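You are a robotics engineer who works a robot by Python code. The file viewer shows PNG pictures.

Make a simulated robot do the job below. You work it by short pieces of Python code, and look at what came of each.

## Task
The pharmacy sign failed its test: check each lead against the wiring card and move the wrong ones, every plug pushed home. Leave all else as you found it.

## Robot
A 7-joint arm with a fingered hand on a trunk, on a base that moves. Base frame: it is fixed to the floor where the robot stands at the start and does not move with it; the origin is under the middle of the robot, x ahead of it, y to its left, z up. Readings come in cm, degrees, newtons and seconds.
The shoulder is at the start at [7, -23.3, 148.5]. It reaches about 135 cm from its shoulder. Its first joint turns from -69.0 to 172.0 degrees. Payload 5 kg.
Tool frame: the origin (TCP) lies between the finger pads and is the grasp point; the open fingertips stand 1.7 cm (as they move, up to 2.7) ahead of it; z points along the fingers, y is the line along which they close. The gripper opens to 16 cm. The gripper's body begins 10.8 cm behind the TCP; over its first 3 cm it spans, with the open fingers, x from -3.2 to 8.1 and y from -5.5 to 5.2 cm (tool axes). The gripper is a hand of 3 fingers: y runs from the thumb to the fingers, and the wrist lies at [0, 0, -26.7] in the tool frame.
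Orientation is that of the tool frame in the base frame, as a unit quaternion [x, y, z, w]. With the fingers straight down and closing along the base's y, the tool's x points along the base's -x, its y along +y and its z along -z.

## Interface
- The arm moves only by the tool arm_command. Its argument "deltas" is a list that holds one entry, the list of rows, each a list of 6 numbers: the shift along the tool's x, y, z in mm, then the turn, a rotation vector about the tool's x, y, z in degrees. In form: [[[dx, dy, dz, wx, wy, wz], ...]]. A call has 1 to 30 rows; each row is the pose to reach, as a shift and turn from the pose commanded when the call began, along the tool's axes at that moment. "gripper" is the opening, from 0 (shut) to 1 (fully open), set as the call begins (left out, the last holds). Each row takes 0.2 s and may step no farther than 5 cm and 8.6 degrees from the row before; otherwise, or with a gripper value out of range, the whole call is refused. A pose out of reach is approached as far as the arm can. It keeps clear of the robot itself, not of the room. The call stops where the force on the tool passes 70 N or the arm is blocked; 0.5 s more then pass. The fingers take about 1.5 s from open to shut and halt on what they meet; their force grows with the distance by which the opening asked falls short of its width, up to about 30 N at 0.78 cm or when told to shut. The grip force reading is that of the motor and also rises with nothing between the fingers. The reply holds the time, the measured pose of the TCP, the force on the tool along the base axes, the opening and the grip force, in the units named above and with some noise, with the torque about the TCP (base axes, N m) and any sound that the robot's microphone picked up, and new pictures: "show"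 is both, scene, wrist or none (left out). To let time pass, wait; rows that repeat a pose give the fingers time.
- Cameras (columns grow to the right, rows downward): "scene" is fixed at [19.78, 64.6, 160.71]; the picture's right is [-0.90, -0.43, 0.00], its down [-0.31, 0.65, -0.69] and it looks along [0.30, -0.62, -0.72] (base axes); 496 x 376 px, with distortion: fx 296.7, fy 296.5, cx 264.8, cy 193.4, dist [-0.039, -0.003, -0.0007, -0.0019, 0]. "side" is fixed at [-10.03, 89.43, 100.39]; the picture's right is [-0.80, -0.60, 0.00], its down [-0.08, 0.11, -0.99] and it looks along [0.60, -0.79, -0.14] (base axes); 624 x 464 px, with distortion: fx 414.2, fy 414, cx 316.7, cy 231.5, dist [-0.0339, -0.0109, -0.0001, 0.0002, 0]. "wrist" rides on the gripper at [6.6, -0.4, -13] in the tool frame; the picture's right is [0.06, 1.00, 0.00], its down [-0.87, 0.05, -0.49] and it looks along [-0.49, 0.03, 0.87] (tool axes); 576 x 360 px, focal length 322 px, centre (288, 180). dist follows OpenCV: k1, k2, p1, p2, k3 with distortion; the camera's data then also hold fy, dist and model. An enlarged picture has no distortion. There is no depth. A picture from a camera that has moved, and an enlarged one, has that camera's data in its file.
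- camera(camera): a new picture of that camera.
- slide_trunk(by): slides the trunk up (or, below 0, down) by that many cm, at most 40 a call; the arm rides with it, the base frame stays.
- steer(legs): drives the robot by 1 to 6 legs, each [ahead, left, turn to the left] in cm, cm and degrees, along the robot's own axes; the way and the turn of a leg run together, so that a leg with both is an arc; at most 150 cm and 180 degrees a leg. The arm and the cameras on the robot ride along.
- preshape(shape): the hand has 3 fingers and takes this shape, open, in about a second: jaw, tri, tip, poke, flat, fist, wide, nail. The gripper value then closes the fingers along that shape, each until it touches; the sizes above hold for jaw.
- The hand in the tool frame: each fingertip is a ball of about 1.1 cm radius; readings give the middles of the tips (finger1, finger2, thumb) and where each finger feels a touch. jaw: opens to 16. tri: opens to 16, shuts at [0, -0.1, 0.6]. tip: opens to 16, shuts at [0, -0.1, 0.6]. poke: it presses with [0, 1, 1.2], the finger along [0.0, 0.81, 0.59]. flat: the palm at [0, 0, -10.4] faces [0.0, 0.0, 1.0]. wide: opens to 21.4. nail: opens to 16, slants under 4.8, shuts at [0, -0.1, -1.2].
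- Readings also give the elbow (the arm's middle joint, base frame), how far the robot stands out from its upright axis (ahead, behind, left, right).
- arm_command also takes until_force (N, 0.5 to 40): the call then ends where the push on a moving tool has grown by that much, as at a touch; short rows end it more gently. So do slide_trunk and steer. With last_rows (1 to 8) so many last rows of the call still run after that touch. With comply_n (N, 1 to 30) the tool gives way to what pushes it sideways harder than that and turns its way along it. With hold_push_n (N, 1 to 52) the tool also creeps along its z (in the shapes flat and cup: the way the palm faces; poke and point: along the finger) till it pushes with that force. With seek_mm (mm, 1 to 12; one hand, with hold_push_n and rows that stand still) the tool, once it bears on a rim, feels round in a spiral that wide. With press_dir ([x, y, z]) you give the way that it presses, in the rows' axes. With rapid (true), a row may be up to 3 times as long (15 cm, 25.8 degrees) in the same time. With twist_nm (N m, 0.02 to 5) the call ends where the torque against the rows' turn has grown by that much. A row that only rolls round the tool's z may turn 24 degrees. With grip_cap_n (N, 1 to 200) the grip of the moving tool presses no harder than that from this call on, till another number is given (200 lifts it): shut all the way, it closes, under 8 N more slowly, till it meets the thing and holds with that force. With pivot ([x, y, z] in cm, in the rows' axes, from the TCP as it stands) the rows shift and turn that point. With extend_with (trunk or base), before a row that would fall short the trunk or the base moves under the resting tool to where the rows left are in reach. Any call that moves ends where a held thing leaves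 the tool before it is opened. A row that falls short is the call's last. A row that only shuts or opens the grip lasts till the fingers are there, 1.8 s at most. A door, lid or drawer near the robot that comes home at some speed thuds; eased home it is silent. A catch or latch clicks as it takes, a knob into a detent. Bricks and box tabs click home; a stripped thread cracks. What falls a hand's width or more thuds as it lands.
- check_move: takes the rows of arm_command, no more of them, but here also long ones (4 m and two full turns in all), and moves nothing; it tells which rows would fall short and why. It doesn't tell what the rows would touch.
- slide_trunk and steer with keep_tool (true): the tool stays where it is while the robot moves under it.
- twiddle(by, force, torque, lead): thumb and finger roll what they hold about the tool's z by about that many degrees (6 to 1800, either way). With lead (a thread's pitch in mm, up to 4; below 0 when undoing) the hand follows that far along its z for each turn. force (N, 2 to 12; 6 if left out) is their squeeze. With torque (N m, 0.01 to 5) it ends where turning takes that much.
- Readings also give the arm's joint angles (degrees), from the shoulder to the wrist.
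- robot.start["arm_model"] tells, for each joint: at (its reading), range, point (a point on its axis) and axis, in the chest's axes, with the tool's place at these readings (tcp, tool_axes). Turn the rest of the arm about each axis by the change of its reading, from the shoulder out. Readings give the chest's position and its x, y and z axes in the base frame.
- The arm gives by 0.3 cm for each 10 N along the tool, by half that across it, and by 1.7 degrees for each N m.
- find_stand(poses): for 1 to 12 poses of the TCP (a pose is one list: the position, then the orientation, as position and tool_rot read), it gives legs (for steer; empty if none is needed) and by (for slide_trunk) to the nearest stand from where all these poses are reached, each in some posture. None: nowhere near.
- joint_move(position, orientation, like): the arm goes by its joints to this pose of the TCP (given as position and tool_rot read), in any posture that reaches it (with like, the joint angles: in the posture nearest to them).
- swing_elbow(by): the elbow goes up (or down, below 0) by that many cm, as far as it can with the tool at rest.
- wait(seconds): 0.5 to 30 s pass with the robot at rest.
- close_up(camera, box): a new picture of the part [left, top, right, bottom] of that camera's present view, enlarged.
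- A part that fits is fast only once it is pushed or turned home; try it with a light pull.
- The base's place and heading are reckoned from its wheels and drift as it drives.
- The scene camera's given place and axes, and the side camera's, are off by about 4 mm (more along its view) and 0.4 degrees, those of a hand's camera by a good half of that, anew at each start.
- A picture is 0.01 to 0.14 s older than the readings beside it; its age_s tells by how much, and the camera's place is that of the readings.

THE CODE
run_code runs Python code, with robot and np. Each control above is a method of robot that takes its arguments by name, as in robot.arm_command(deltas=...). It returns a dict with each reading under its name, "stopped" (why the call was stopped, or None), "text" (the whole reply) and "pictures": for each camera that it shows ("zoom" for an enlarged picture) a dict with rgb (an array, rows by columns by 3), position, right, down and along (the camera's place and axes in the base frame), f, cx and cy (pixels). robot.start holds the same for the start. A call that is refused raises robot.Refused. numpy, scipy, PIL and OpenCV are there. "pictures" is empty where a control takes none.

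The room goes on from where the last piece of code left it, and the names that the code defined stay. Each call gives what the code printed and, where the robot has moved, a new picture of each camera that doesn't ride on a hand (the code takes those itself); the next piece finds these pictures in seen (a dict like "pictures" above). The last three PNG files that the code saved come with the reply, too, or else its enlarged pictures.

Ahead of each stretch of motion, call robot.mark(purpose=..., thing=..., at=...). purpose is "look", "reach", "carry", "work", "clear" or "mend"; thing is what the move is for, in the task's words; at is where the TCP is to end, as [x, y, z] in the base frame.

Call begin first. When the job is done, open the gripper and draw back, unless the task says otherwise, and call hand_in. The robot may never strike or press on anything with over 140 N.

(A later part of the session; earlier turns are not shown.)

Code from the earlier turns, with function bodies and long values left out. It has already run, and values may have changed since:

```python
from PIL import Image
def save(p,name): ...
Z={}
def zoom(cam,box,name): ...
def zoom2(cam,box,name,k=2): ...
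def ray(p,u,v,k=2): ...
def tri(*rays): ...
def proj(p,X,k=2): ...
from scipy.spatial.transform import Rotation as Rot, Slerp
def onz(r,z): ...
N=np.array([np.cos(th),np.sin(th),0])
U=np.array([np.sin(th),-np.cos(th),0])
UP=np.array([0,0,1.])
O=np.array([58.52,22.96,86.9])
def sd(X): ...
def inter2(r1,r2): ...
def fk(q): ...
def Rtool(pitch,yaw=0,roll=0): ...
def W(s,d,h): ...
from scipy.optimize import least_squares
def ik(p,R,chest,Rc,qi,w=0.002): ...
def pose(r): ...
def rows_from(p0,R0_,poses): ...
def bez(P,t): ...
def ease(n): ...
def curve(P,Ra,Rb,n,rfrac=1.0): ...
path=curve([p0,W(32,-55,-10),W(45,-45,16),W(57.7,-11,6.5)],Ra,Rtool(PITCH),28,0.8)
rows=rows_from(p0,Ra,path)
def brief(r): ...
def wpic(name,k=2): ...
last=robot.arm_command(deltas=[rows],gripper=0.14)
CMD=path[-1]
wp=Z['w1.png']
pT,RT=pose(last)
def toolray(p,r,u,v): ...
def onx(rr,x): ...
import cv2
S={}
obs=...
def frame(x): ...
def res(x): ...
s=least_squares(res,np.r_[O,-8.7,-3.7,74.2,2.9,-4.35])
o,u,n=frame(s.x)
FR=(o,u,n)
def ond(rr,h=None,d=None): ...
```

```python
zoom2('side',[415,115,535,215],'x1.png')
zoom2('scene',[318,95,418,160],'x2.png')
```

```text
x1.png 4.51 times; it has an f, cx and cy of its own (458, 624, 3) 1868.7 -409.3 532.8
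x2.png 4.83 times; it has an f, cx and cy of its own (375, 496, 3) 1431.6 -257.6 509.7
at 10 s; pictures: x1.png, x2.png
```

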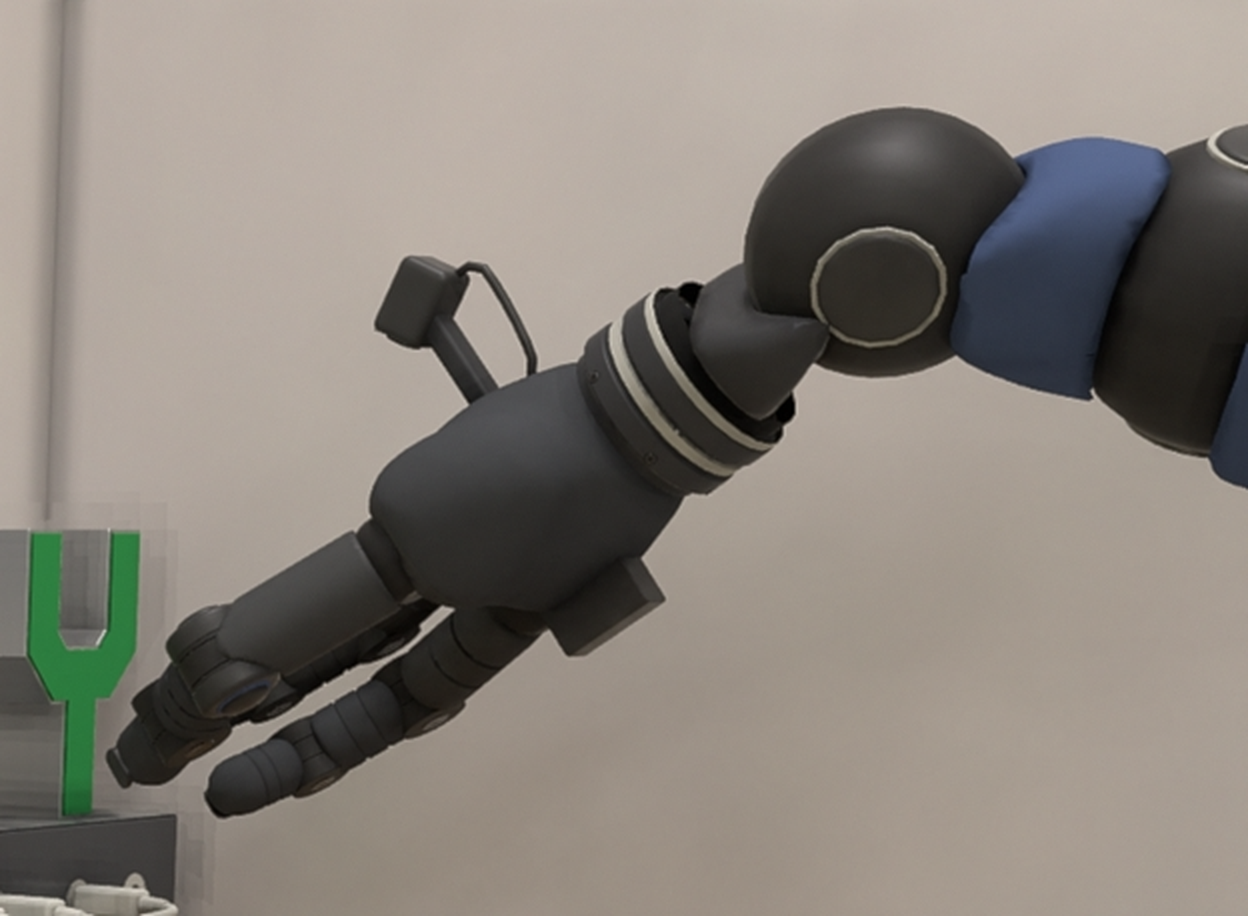

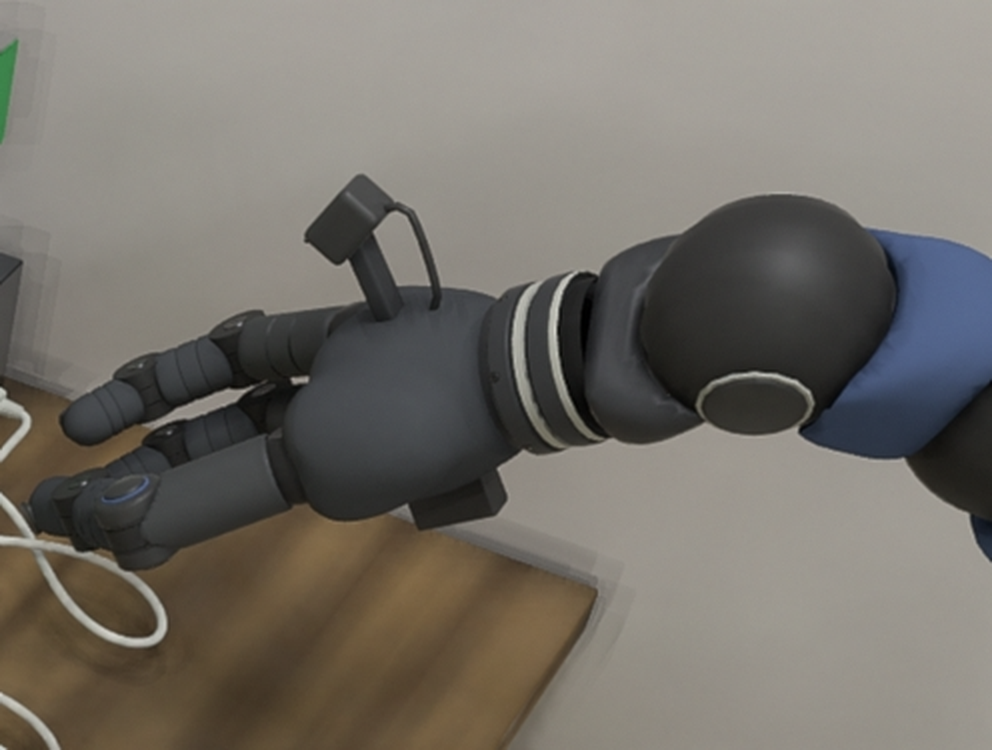

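```python
def sdn(X):
    o,u,n=FR; d=np.array(X)-o; return np.array([d@u,d@n,d[2]])
Mn=np.array([FR[1],FR[2],UP])
pT,RT=pose(last); tS=sdn(pT); RS=Mn@RT; print(tS)
for k,a,b in [('box front',(566,655),(420,528)),('box rear',(648,603),(493,515)),('box rear far',(665,598),(507,497)),('ball',(886,242),(770,315)),('f2tip',(238,787),None),('cam',(420,302),(352,220)),('f1',None,None)]:
    if b is None: continue
    x,e=tri(ray(Z['x1.png'],*a),ray(Z['x2.png'],*b)); print(k,RS.T@(sd(x)-tS),e)
d=np.linalg.norm(W(*(tS+RS@np.array([0,0,-26.7])))-Z['x1.png']['position']); print('ball r',137/2/Z['x1.png']['f']*d*0.92)
```

```text
[ 55.17 -11.81   6.93]
box front [ -4.89  -0.1  -12.39] [0.21, 0.21]
box rear [ -4.98  -0.06 -15.28] [0.26, 0.26]
box rear far [ -4.89   1.03 -15.4 ] [0.24, 0.24]
ball [ -0.17   0.39 -26.42] [0.12, 0.12]
cam [  7.04  -0.04 -14.3 ] [0.14, 0.14]
ball r 4.021758099666198
at 10 s; pictures: none, as the robot has not moved
```

```python
r=robot.camera(camera='wrist'); print(r.keys(), r['text'])
for i in range(5):
    r=robot.camera(camera='wrist'); p=r['pictures']['wrist']; print(p['position'],np.round(p['along'],4).tolist(),p['age_s'])
p=zoom2('wrist',[215,100,385,220],'v1.png')
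def overlay(name,pts,out=None,circles=[]):
    im=cv2.imread(name)
    for q in pts: cv2.drawMarker(im,tuple(int(round(a)) for a in q),(0,0,255),cv2.MARKER_CROSS,12,1)
    for poly in circles: cv2.polylines(im,[np.round(np.array(poly)*8).astype(np.int32)],True,(0,255,255),1,cv2.LINE_AA,3)
    cv2.imwrite(out or name,im)
def ballpoly(p,c,r):
    v=c-p['position']; L=np.linalg.norm(v); v/=L; a=np.cross(v,[0.3,0.2,1]); a/=np.linalg.norm(a); b=np.cross(v,a)
    rr=r/np.sqrt(1-(r/L)**2)
    return [proj(p,c+rr*(a*np.cos(t)+b*np.sin(t))) for t in np.linspace(0,2*np.pi,40)]
overlay('v1.png',[],circles=[ballpoly(p,pT+RT@np.array(t),1.1) for t in last['fingertips']])
```

```text
dict_keys(['stopped', 'text', 'taken', 'pictures']) taken
[ 32.14 -30.62 106.45] [0.4202, -0.0958, -0.9024] 0.014
[ 32.14 -30.62 106.45] [0.4202, -0.0958, -0.9024] 0.014
[ 32.14 -30.62 106.45] [0.4202, -0.0958, -0.9024] 0.014
[ 32.14 -30.62 106.45] [0.4202, -0.0958, -0.9024] 0.014
[ 32.14 -30.62 106.45] [0.4202, -0.0958, -0.9024] 0.014
v1.png 3.00 times; it has an f, cx and cy of its own (360, 576, 3) 966.3 252.0 240.0
at 10 s; pictures: v1.png
```

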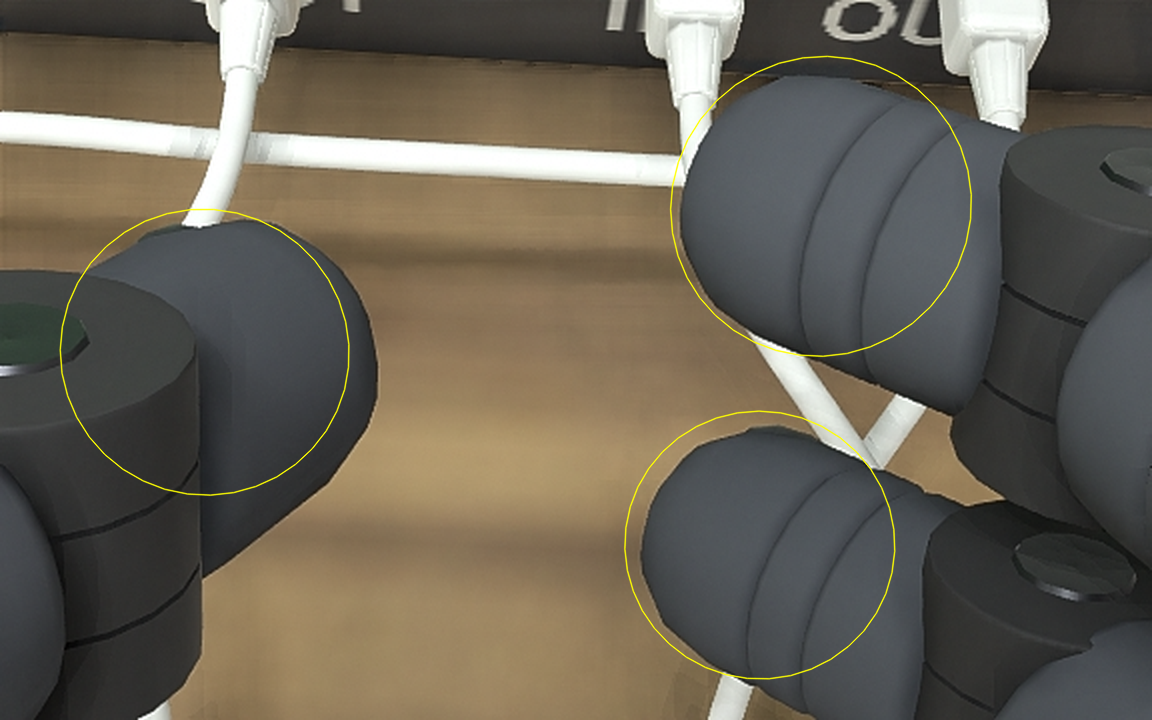

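```python
def Wn(s,d,h): return FR[0]+FR[1]*s+FR[2]*d+UP*h
def Rt(pitch=7,roll=0,yaw=0):
    n=FR[2]; p=np.radians(pitch)
    z=n*np.cos(p)-UP*np.sin(p); x=n*np.sin(p)+UP*np.cos(p); R=np.array([x,np.cross(z,x),z]).T
    return Rot.from_rotvec(UP*np.radians(yaw)).as_matrix()@Rot.from_rotvec(n*np.radians(roll)).as_matrix()@R
G=np.array([0,0.2,0.58])
def goal(s,d,h,R=None):
    R=Rt() if R is None else R
    return Wn(s,d,h)-R@G,R
LOG=[]
def brief(r):
    p,R=pose(r); F=np.array(r['contact_force']); M=np.array([FR[1],FR[2],UP])
    print('t',r['time'],'G',sdn(p+R@G),'rot',M@np.degrees(Rot.from_matrix(R@Rt().T).as_rotvec()),'F',M@F,'M',M@np.array(r['moment']),'open',r['opening'],'grip',r['grip_force'],'stop',r['stopped'])
    extra=[l for l in r['text'].split('\n') if l.split(':')[0] not in ('time','position','tool_rot','contact_force','moment','opening','grip_force','shape','joint angles','elbow','trunk travel left (down, up)','robot x, y, heading','stands out','chest position','chest axes',"joints allow a turn about the tool's z of")]
    print('   ',' | '.join(extra))
def run(path,**kw):
    global CMD,last
    rows=rows_from(*CMD,path)
    last=robot.arm_command(deltas=[rows],**kw); CMD=path[-1]; LOG.append((CMD,last)); brief(last); return last
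print(np.degrees(Rot.from_matrix(RT@CMD[1].T).as_rotvec()))
CMD=pose(last)
p1,R1=goal(S['Cin'],-6.0,0)
path=curve([CMD[0],goal(S['Cin'],-10,0.8)[0],p1],CMD[1],R1,9,0.85)
print(robot.check_move(deltas=[rows_from(*CMD,path)])['text'])
robot.mark(purpose='reach',thing='white plug in letter C IN',at=[float(v) for v in goal(S['Cin'],-1.8,0)[0]])
run(path,gripper=0.085)
print(last['joint angles'],sdn(last['elbow']))
wpic('w1.png')
zoom2('side',[385,180,489,258],'x1.png')
zoom2('scene',[275,105,358,168],'x2.png')
```

```text
[0.09 0.06 0.08]
every row is in reach
fingertips at the last pose, as now bent (base frame): [[44.2, -37.3, 88.1], [43.8, -37.3, 85.1], [44.6, -32.8, 86.6]]
t 12.2 G [57.74 -5.86 -0.18] rot [ 0.18 -0.08  0.15] F [ 0.78 -1.2   0.7 ] M [-0.06  0.02 -0.04] open 1.34 grip 0.1 stop None
    fingertips: [[1.39, 1.69, 0.61], [-1.53, 1.74, 0.68], [0.02, -1.88, 0.41]]
[-4.8, 4.5, 25.8, 94.4, -26.0, -6.0, 96.1] [ 38.95 -80.7    6.17]
x1.png 5.84 times; it has an f, cx and cy of its own (458, 624, 3) 2417.7 -393.8 302.7
x2.png 5.88 times; it has an f, cx and cy of its own (375, 496, 3) 1745.4 -58.9 524.4
at 12 s; pictures: scene, side, w1.png, x1.png, x2.png
```

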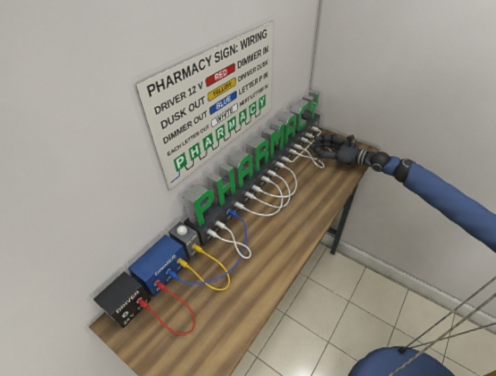

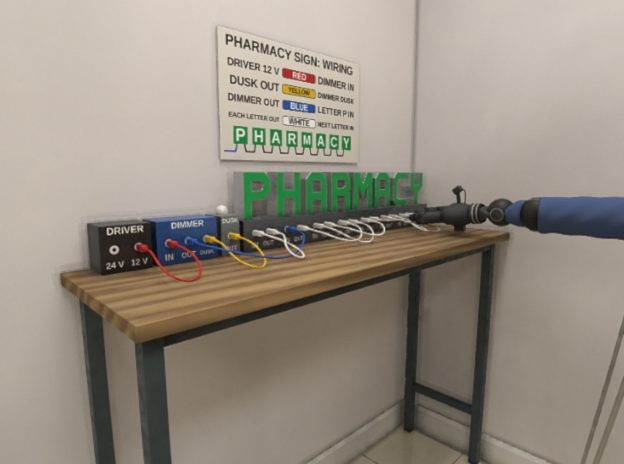

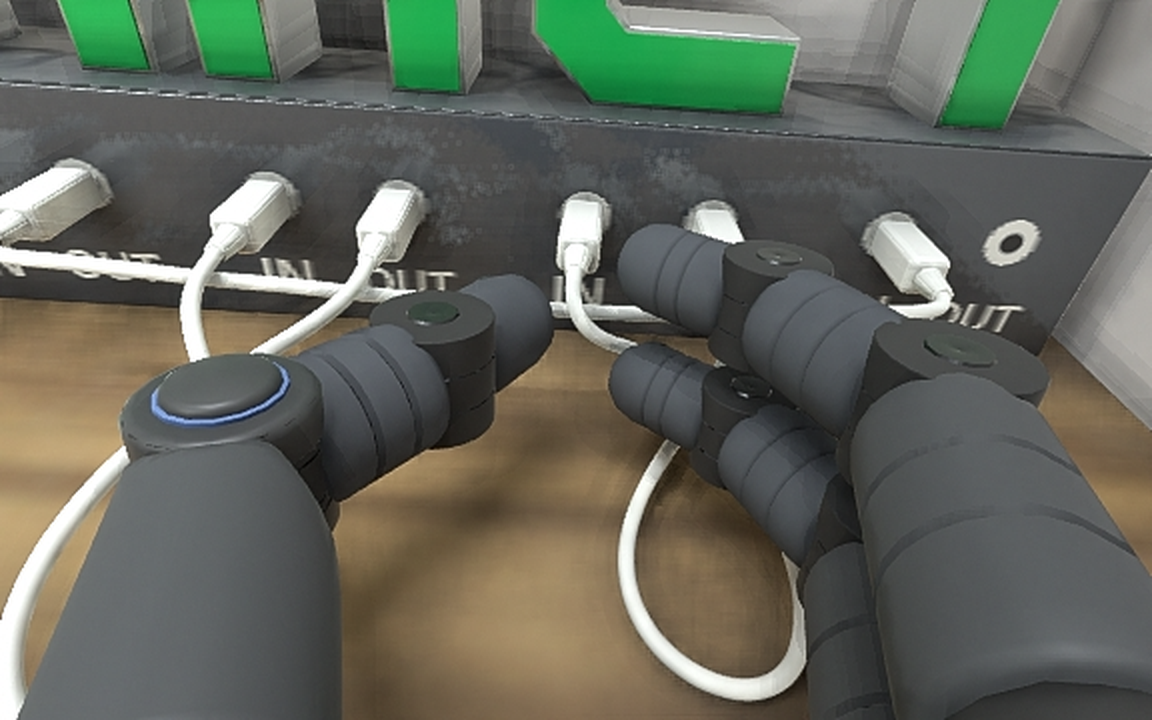

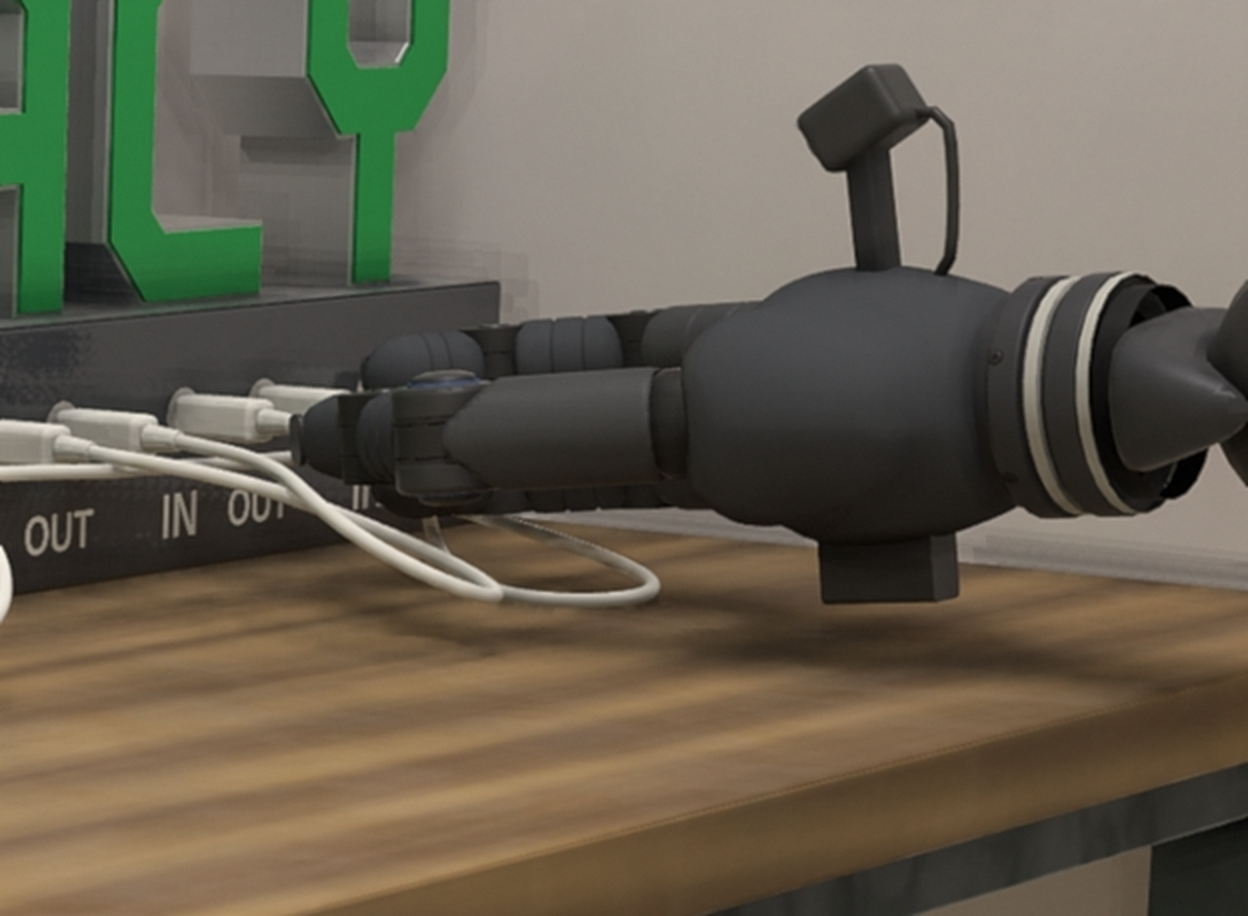

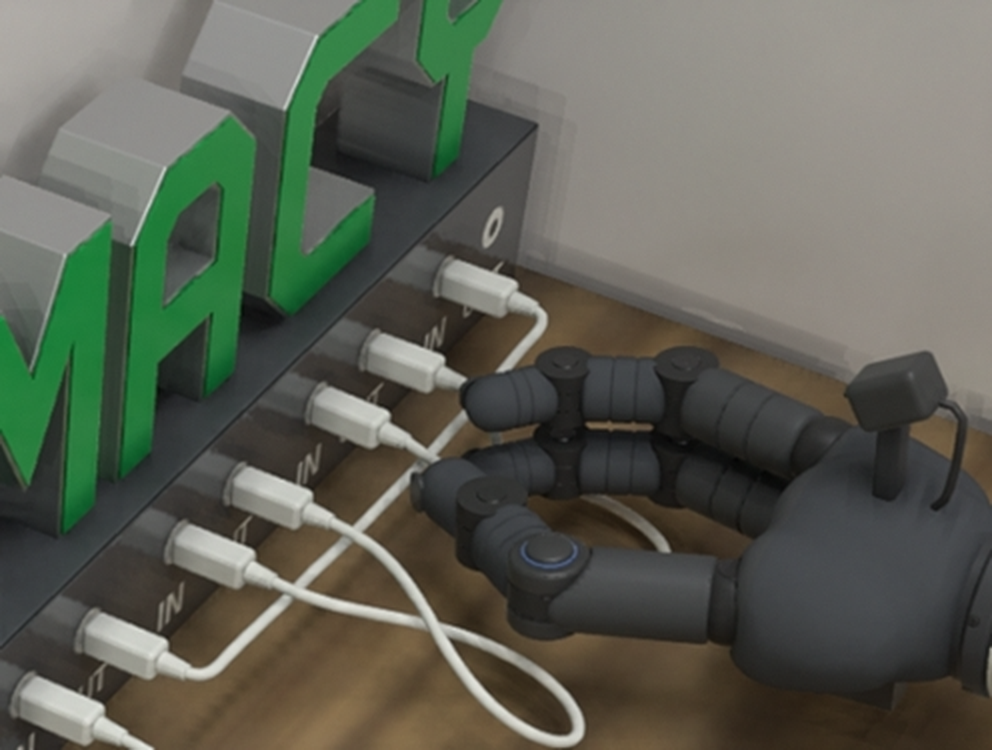

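```python
from scipy.spatial import ConvexHull
from scipy.ndimage import map_coordinates, gaussian_filter
OCC={k:True for k in S}; OCC['Yout']=False
DIM=dict(a=0.58,b=0.58,d0=-0.1,d1=-2.75,rr=0.79,bot=-4.3,rc=0.15)
MASK=[np.array([(0,720),(115,420),(200,345),(290,340),(365,300),(450,283),(490,262),(560,275),(590,330),(560,380),(500,450),(350,560),(350,720)])/2,
      np.array([(575,270),(600,218),(680,212),(740,230),(830,245),(900,300),(1000,312),(1060,360),(1152,540),(1152,720),(780,720),(780,560),(575,410)])/2]
def shots(boxes=((20,60,212,180),(196,60,388,180),(380,70,572,190))):
    return [robot.close_up(camera='wrist',box=list(b))['pictures']['zoom'] for b in boxes]
def projN(p,X):
    d=X-p['position']; z=d@p['along']
    return np.c_[p['cx']+p['f']*(d@p['right'])/z,p['cy']+p['f']*(d@p['down'])/z]
def masked(p,uv):
    w=np.c_[(uv[:,0]-p['cx'])/p['f']*322.1+288,(uv[:,1]-p['cy'])/p['f']*322.1+180]
    return np.array([any(cv2.pointPolygonTest(m.astype(np.float32),(float(a),float(b)),False)>=0 for m in MASK) for a,b in w])
def model_pts(cam,D,near):
    # returns sign-frame points, tangents, outward hints
    P=[];Tn=[];Out=[]
    for k,s in S.items():
        if abs(s-near)>17: continue
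        ang=np.radians(np.arange(45,136,10)) if OCC[k] else np.radians(np.arange(0,360,10))
        for t in ang:
            P.append([s+D['rr']*np.cos(t),0,D['rr']*np.sin(t)]);Tn.append([-np.sin(t),0,np.cos(t)]);Out.append([np.cos(t),0,np.sin(t)])
        if OCC[k]:
            v=np.array([cam[0]-s,cam[2]]); v/=np.linalg.norm(v)
            for sg in (1,-1):
                n2=sg*np.array([v[1],-v[0]])
                c=np.array([np.sign(n2[0])*(D['a']-D['rc']),np.sign(n2[1])*(D['b']-D['rc'])])+D['rc']*n2
                for d in np.linspace(-0.9,-2.4,8):
                    P.append([s+c[0],d,c[1]]);Tn.append([0,1,0]);Out.append([n2[0],0,n2[1]])
    for s in np.arange(max(-2.5,near-16),min(73.5,near+16),0.7):
        P.append([s,0,D['bot']]);Tn.append([1,0,0]);Out.append([0,0,1])
    return np.array(P),np.array(Tn,float),np.array(Out,float)
def fit(pics,r,free=(),name=None,x0=None):
    M=np.array([FR[1],FR[2],UP]).T; pT,RT=pose(r); g=pT+RT@G; near=sdn(g)[0]; cam=sdn(pics[0]['position'])
    x=np.r_[np.zeros(6) if x0 is None else x0,[DIM[f] for f in free]]
    def world(x,P):
        X=FR[0]+P@M.T
        return g+Rot.from_rotvec(M@np.radians(x[3:6])).apply(X-g)+M@x[:3]
    def D(x): return {**DIM,**dict(zip(free,x[6:]))}
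    gs=[gaussian_filter(p['rgb'].astype(float).max(2),1.0) for p in pics]
    for rng in (16,10,6,4,3):
        P,Tn,Out=model_pts(cam,D(x),near); meas=[]
        for p,gi in zip(pics,gs):
            uv=projN(p,world(x,P)); t=projN(p,world(x,P+0.01*Tn))-uv; o=projN(p,world(x,P+0.01*Out))-uv
            n=np.c_[t[:,1],-t[:,0]]; n/=np.linalg.norm(n,axis=1)[:,None]; n*=np.sign((n*o).sum(1))[:,None]
            ok=(uv[:,0]>4)&(uv[:,0]<gi.shape[1]-5)&(uv[:,1]>4)&(uv[:,1]<gi.shape[0]-5)&~masked(p,uv)
            ks=np.arange(-rng,rng+0.01,0.25); pr=map_coordinates(gi,[uv[:,1,None]+n[:,1,None]*ks,uv[:,0,None]+n[:,0,None]*ks],order=1,mode='nearest')
            gr=-np.gradient(pr,0.25,axis=1); j=(gr*np.exp(-(ks/rng)**2*0.7)).argmax(1); ok&=gr[np.arange(len(j)),j]>5
            meas.append((p,np.where(ok)[0],(uv+n*ks[j][:,None])[ok],n[ok]))
        def f(x):
            P=model_pts(cam,D(x),near)[0]; X=world(x,P)
            return np.concatenate([((projN(p,X[i])-q)*n).sum(1) for p,i,q,n in meas]+[x[3:6]/0.15])
        s=least_squares(f,x,loss='cauchy',f_scale=max(0.7,rng/5)); x=s.x
    Gs=sdn(g)-x[:3]
    print('fit: shift',x[:3],'rot',x[3:6],dict(zip(free,np.round(x[6:],3))),'n',len(s.fun),'med',round(float(np.median(abs(s.fun))),2),'=> G true',Gs)
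    if name:
        ims=[]
        for p,i,q,n in meas:
            im=p['rgb'].copy()
            for a in projN(p,world(x,model_pts(cam,D(x),near)[0][i])): cv2.circle(im,(int(round(a[0]*8)),int(round(a[1]*8))),8,(255,0,0),-1,cv2.LINE_AA,3)
            ims.append(im)
        Image.fromarray(np.hstack(ims)).save(name)
    return Gs,x
pics=shots()
Gs,x=fit(pics,last,name='f.png')
Gs,x=fit(pics,last,free=('a','b','rr','bot'),name='f.png')
zoom2('wrist',[246,85,342,145],'v1.png')
```

```text
fit: shift [-0.13  0.1  -0.11] rot [ 0.05 -0.01  0.15] {} n 187 med 0.47 => G true [57.87 -5.96 -0.07]
fit: shift [-0.12  0.11 -0.11] rot [-0.01 -0.03  0.19] {'a': np.float64(0.526), 'b': np.float64(0.563), 'rr': np.float64(0.791), 'bot': np.float64(-4.267)} n 188 med 0.26 => G true [57.86 -5.97 -0.07]
v1.png 6.00 times; it has an f, cx and cy of its own (360, 576, 3) 1932.7 252.0 570.0
at 12 s; pictures: f.png, v1.png
```

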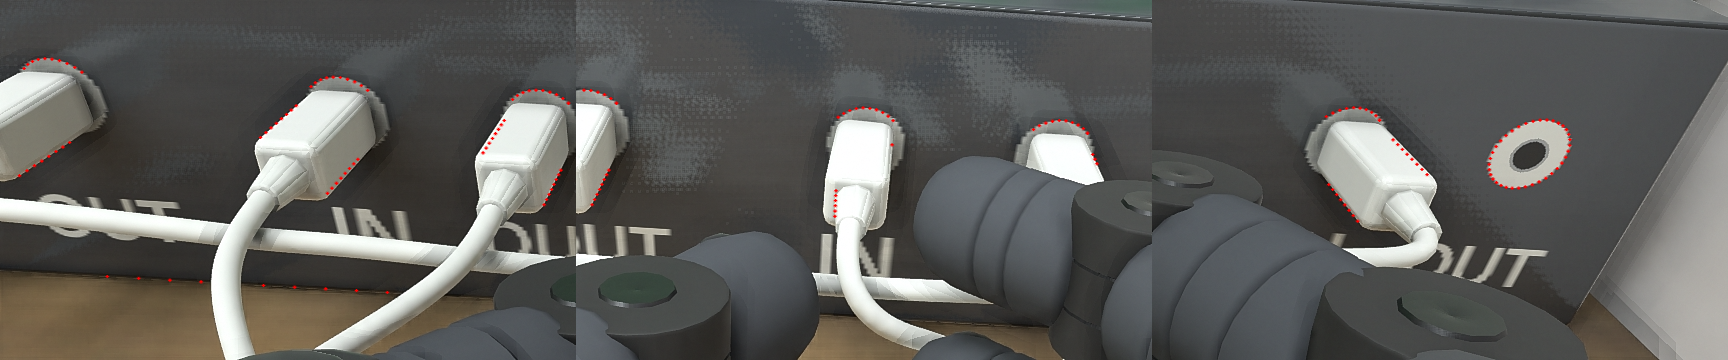

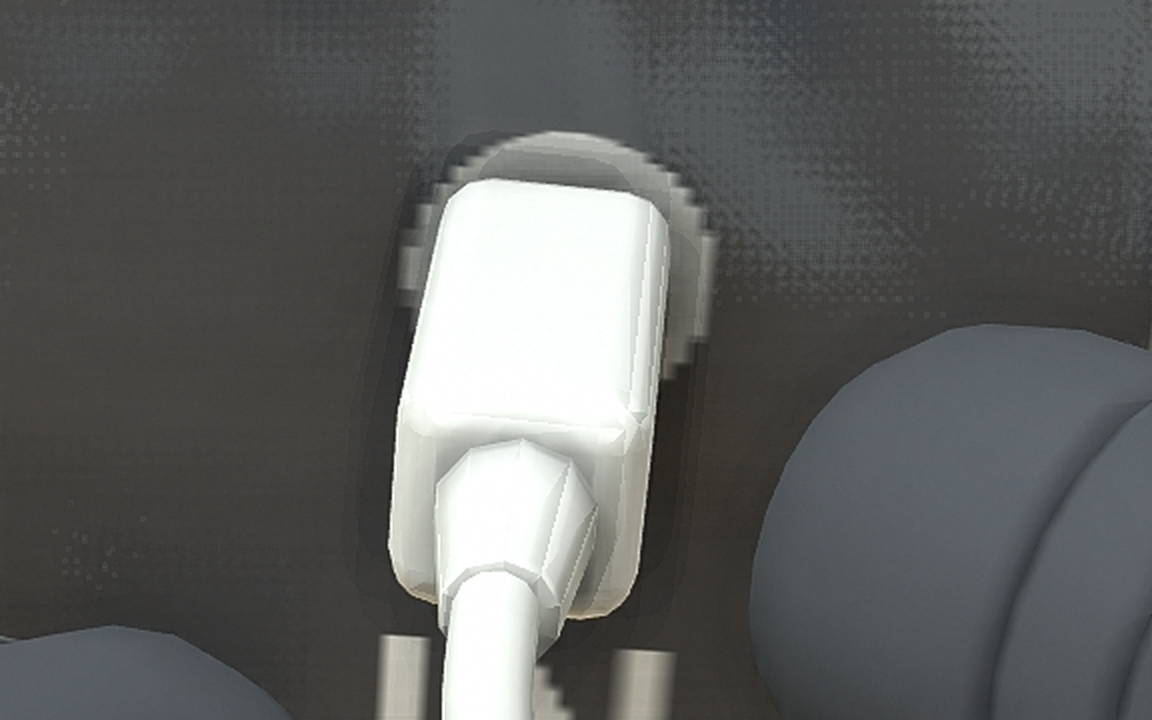

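```python
DIM.update(a=0.545,b=0.55,bot=-4.27)
OFF=Gs-sdn(CMD[0]+CMD[1]@G); print(OFF)
G=np.array([0,0.35,0.58])
def cur(): return sdn(CMD[0]+CMD[1]@G)+OFF
def tg(s,d,h,R=None): return goal(*(np.array([s,d,h])-OFF),R)
s0=S['Cin']
run([tg(s0,-5.0,0),tg(s0,-3.8,0),tg(s0,-2.7,0),tg(s0,-2.1,0),tg(s0,-1.8,0)],until_force=7)
wpic('w1.png')
if last['stopped'] is None:
    run([CMD]*2,gripper=0,grip_cap_n=15)
    wpic('w2.png')
    zoom2('scene',[275,105,358,168],'x2.png')
```

```text
[ 0.26  0.03 -0.07]
t 14.4 G [57.38 -1.93 -0.1 ] rot [-0.15 -0.05 -0.26] F [ 0.15 -6.55 -1.4 ] M [-0.06  0.   -0.22] open 1.37 grip 0.0 stop None
    fingertips: [[1.39, 1.69, 0.61], [-1.46, 1.6, 0.55], [0.02, -1.88, 0.41]]
t 15.3 G [57.45 -1.97  0.02] rot [-0.07 -0.03 -0.1 ] F [ 1.3  -6.08 -0.1 ] M [-0.16  0.04 -0.18] open 0.15 grip 8.6 stop None
    mean force: [-6.68, 0.08, -0.35] | fingertips: [[1.43, 0.58, 0.68], [-1.46, 1.6, 0.55], [-0.06, -1.4, 0.44]] | touch: [-, [-0.66, 1.03, 0.46], -]
x2.png 5.88 times; it has an f, cx and cy of its own (375, 496, 3) 1745.4 -58.9 524.4
at 15 s; pictures: scene, side, w1.png, w2.png, x2.png
```

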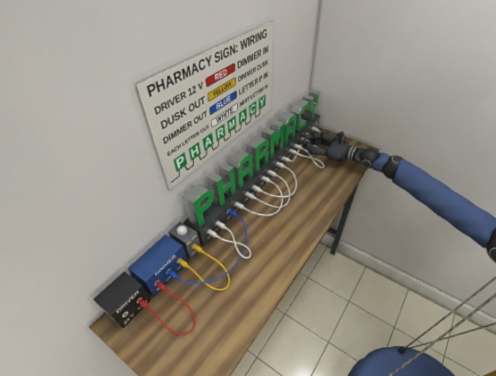

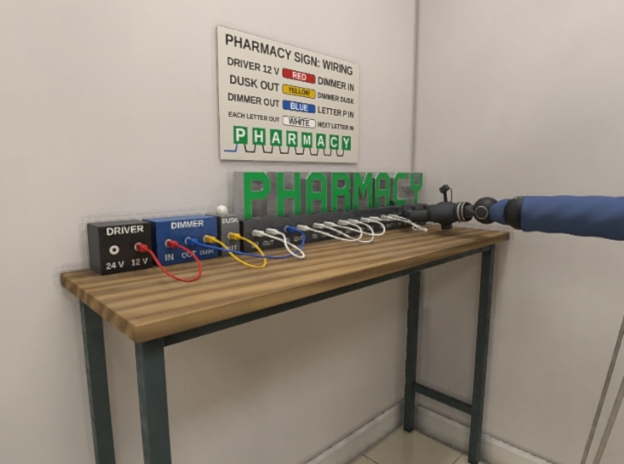

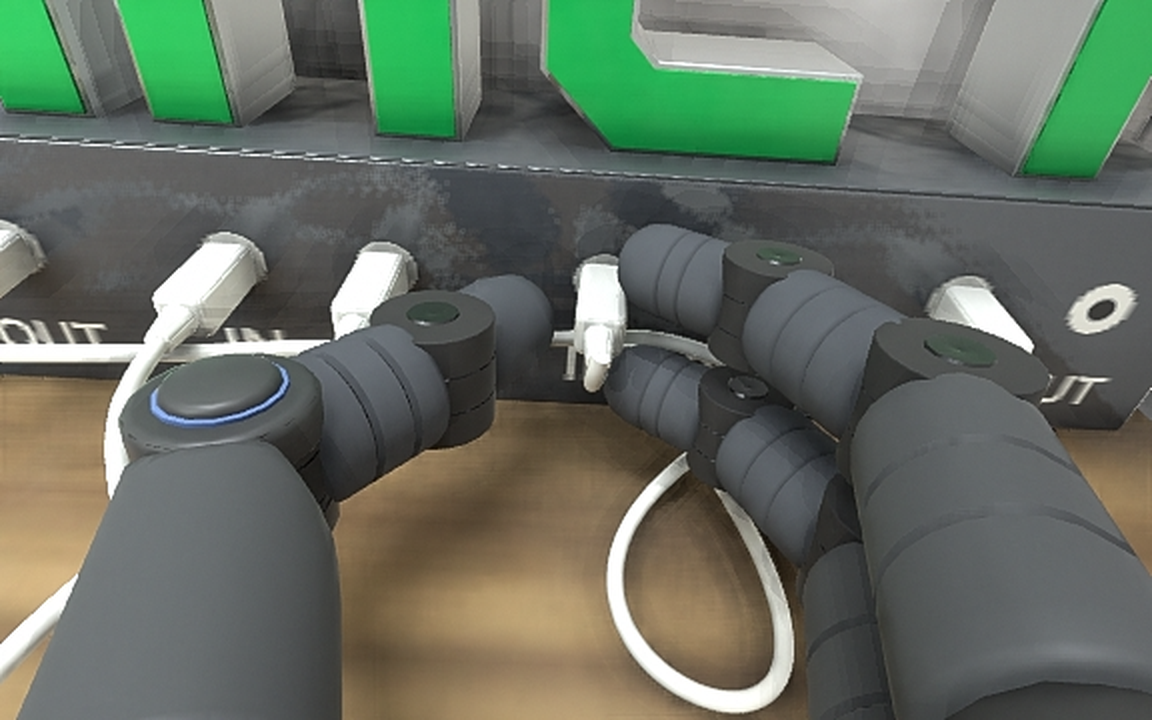

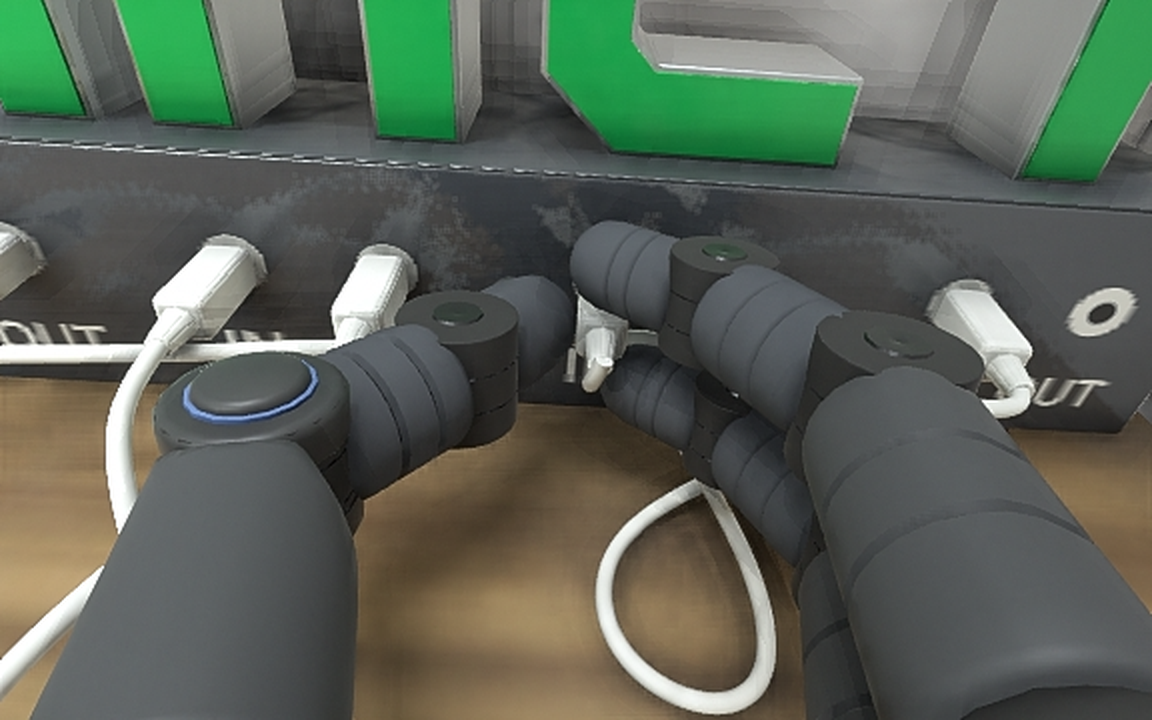

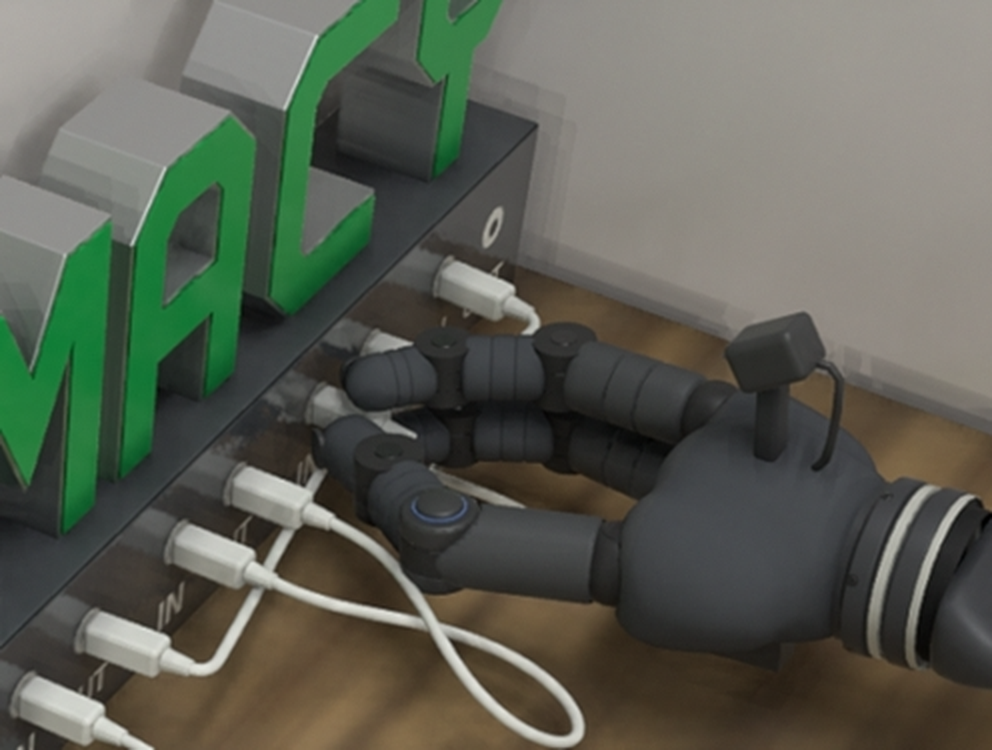

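```python
pics=shots(((0,90,192,210),(196,90,388,210),(384,100,576,220)))
Gs,x=fit(pics,last,name='f.png')
zoom2('wrist',[240,105,384,215],'v1.png')
zoom2('side',[365,190,469,268],'x1.png')
```

```text
fit: shift [-0.03  0.18 -0.24] rot [ 0.02 -0.22 -0.33] {} n 109 med 0.5 => G true [57.48 -2.15  0.25]
v1.png 3.27 times; it has an f, cx and cy of its own (360, 576, 3) 1054.2 209.5 245.5
x1.png 5.85 times; it has an f, cx and cy of its own (458, 624, 3) 2423.0 -277.0 243.8
at 15 s; pictures: f.png, v1.png, x1.png
```

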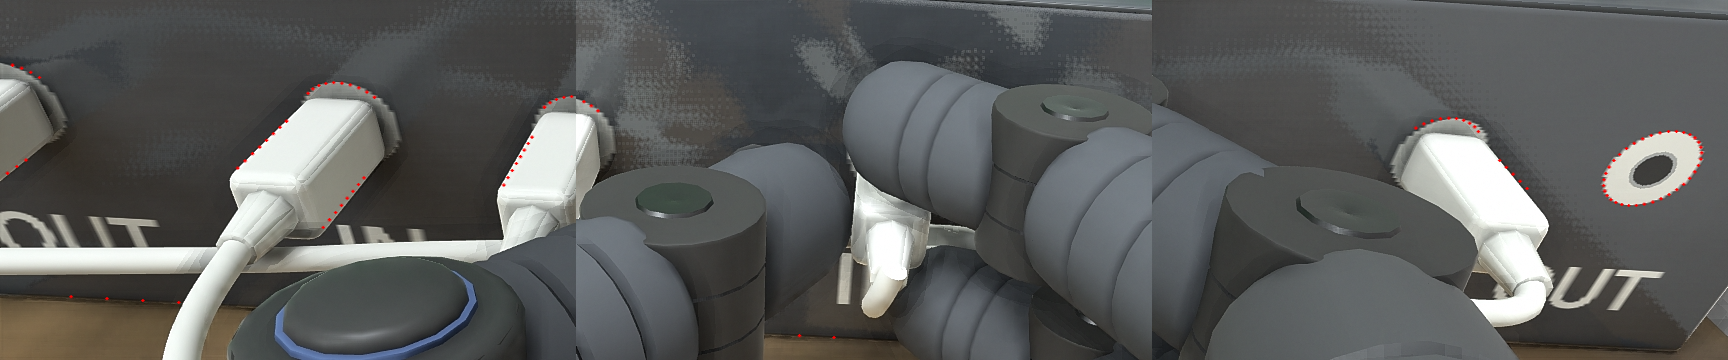

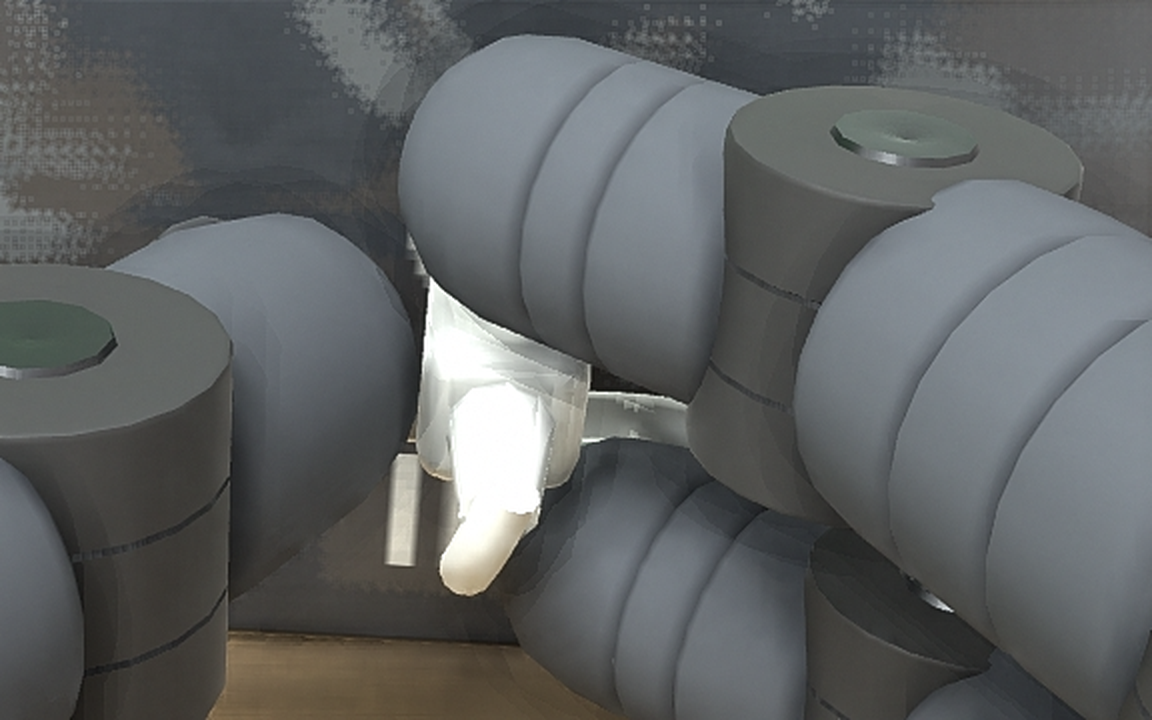

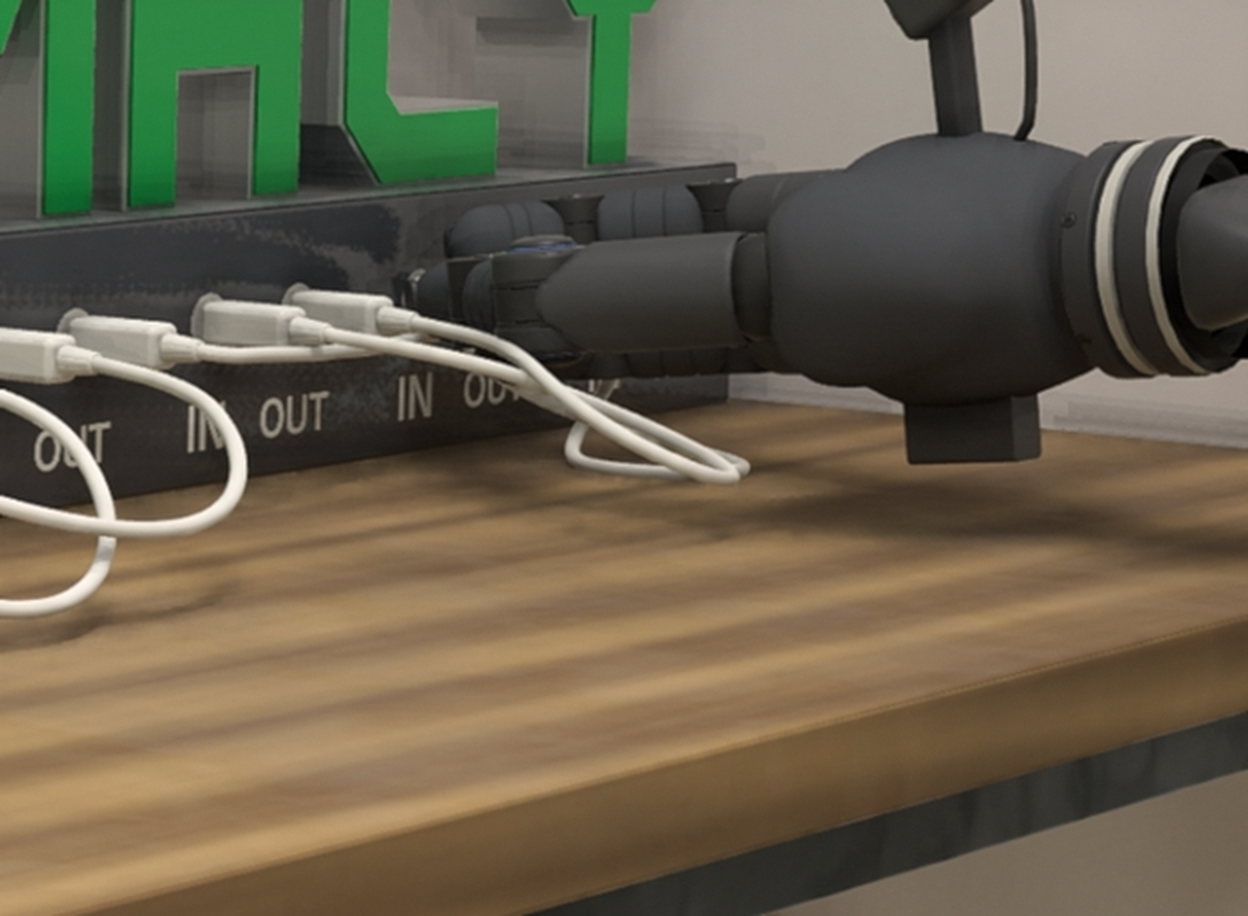

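```python
robot.mark(purpose='mend',thing='white plug in letter C IN',at=[float(v) for v in tg(s0,-6.8,0.3)[0]])
run([tg(s0,-1.9,0),tg(s0,-2.4,0),tg(s0,-3.6,0),tg(s0,-5.2,0),tg(s0,-6.4,0.1),tg(s0,-6.8,0.3)],gripper=0.1)
wp=wpic('w1.png')
zoom2('scene',[275,105,358,168],'x2.png')
```

```text
t 16.9 G [57.4  -6.68  0.16] rot [ 0.02 -0.1  -0.01] F [ 0.02 -0.81  0.7 ] M [-0.04  0.04  0.01] open 1.68 grip 0.1 stop None
    fingertips: [[1.47, 1.94, 0.64], [-1.49, 1.91, 0.7], [-0.11, -1.89, 0.57]]
x2.png 5.88 times; it has an f, cx and cy of its own (375, 496, 3) 1745.4 -58.9 524.4
at 17 s; pictures: scene, side, w1.png, x2.png
```

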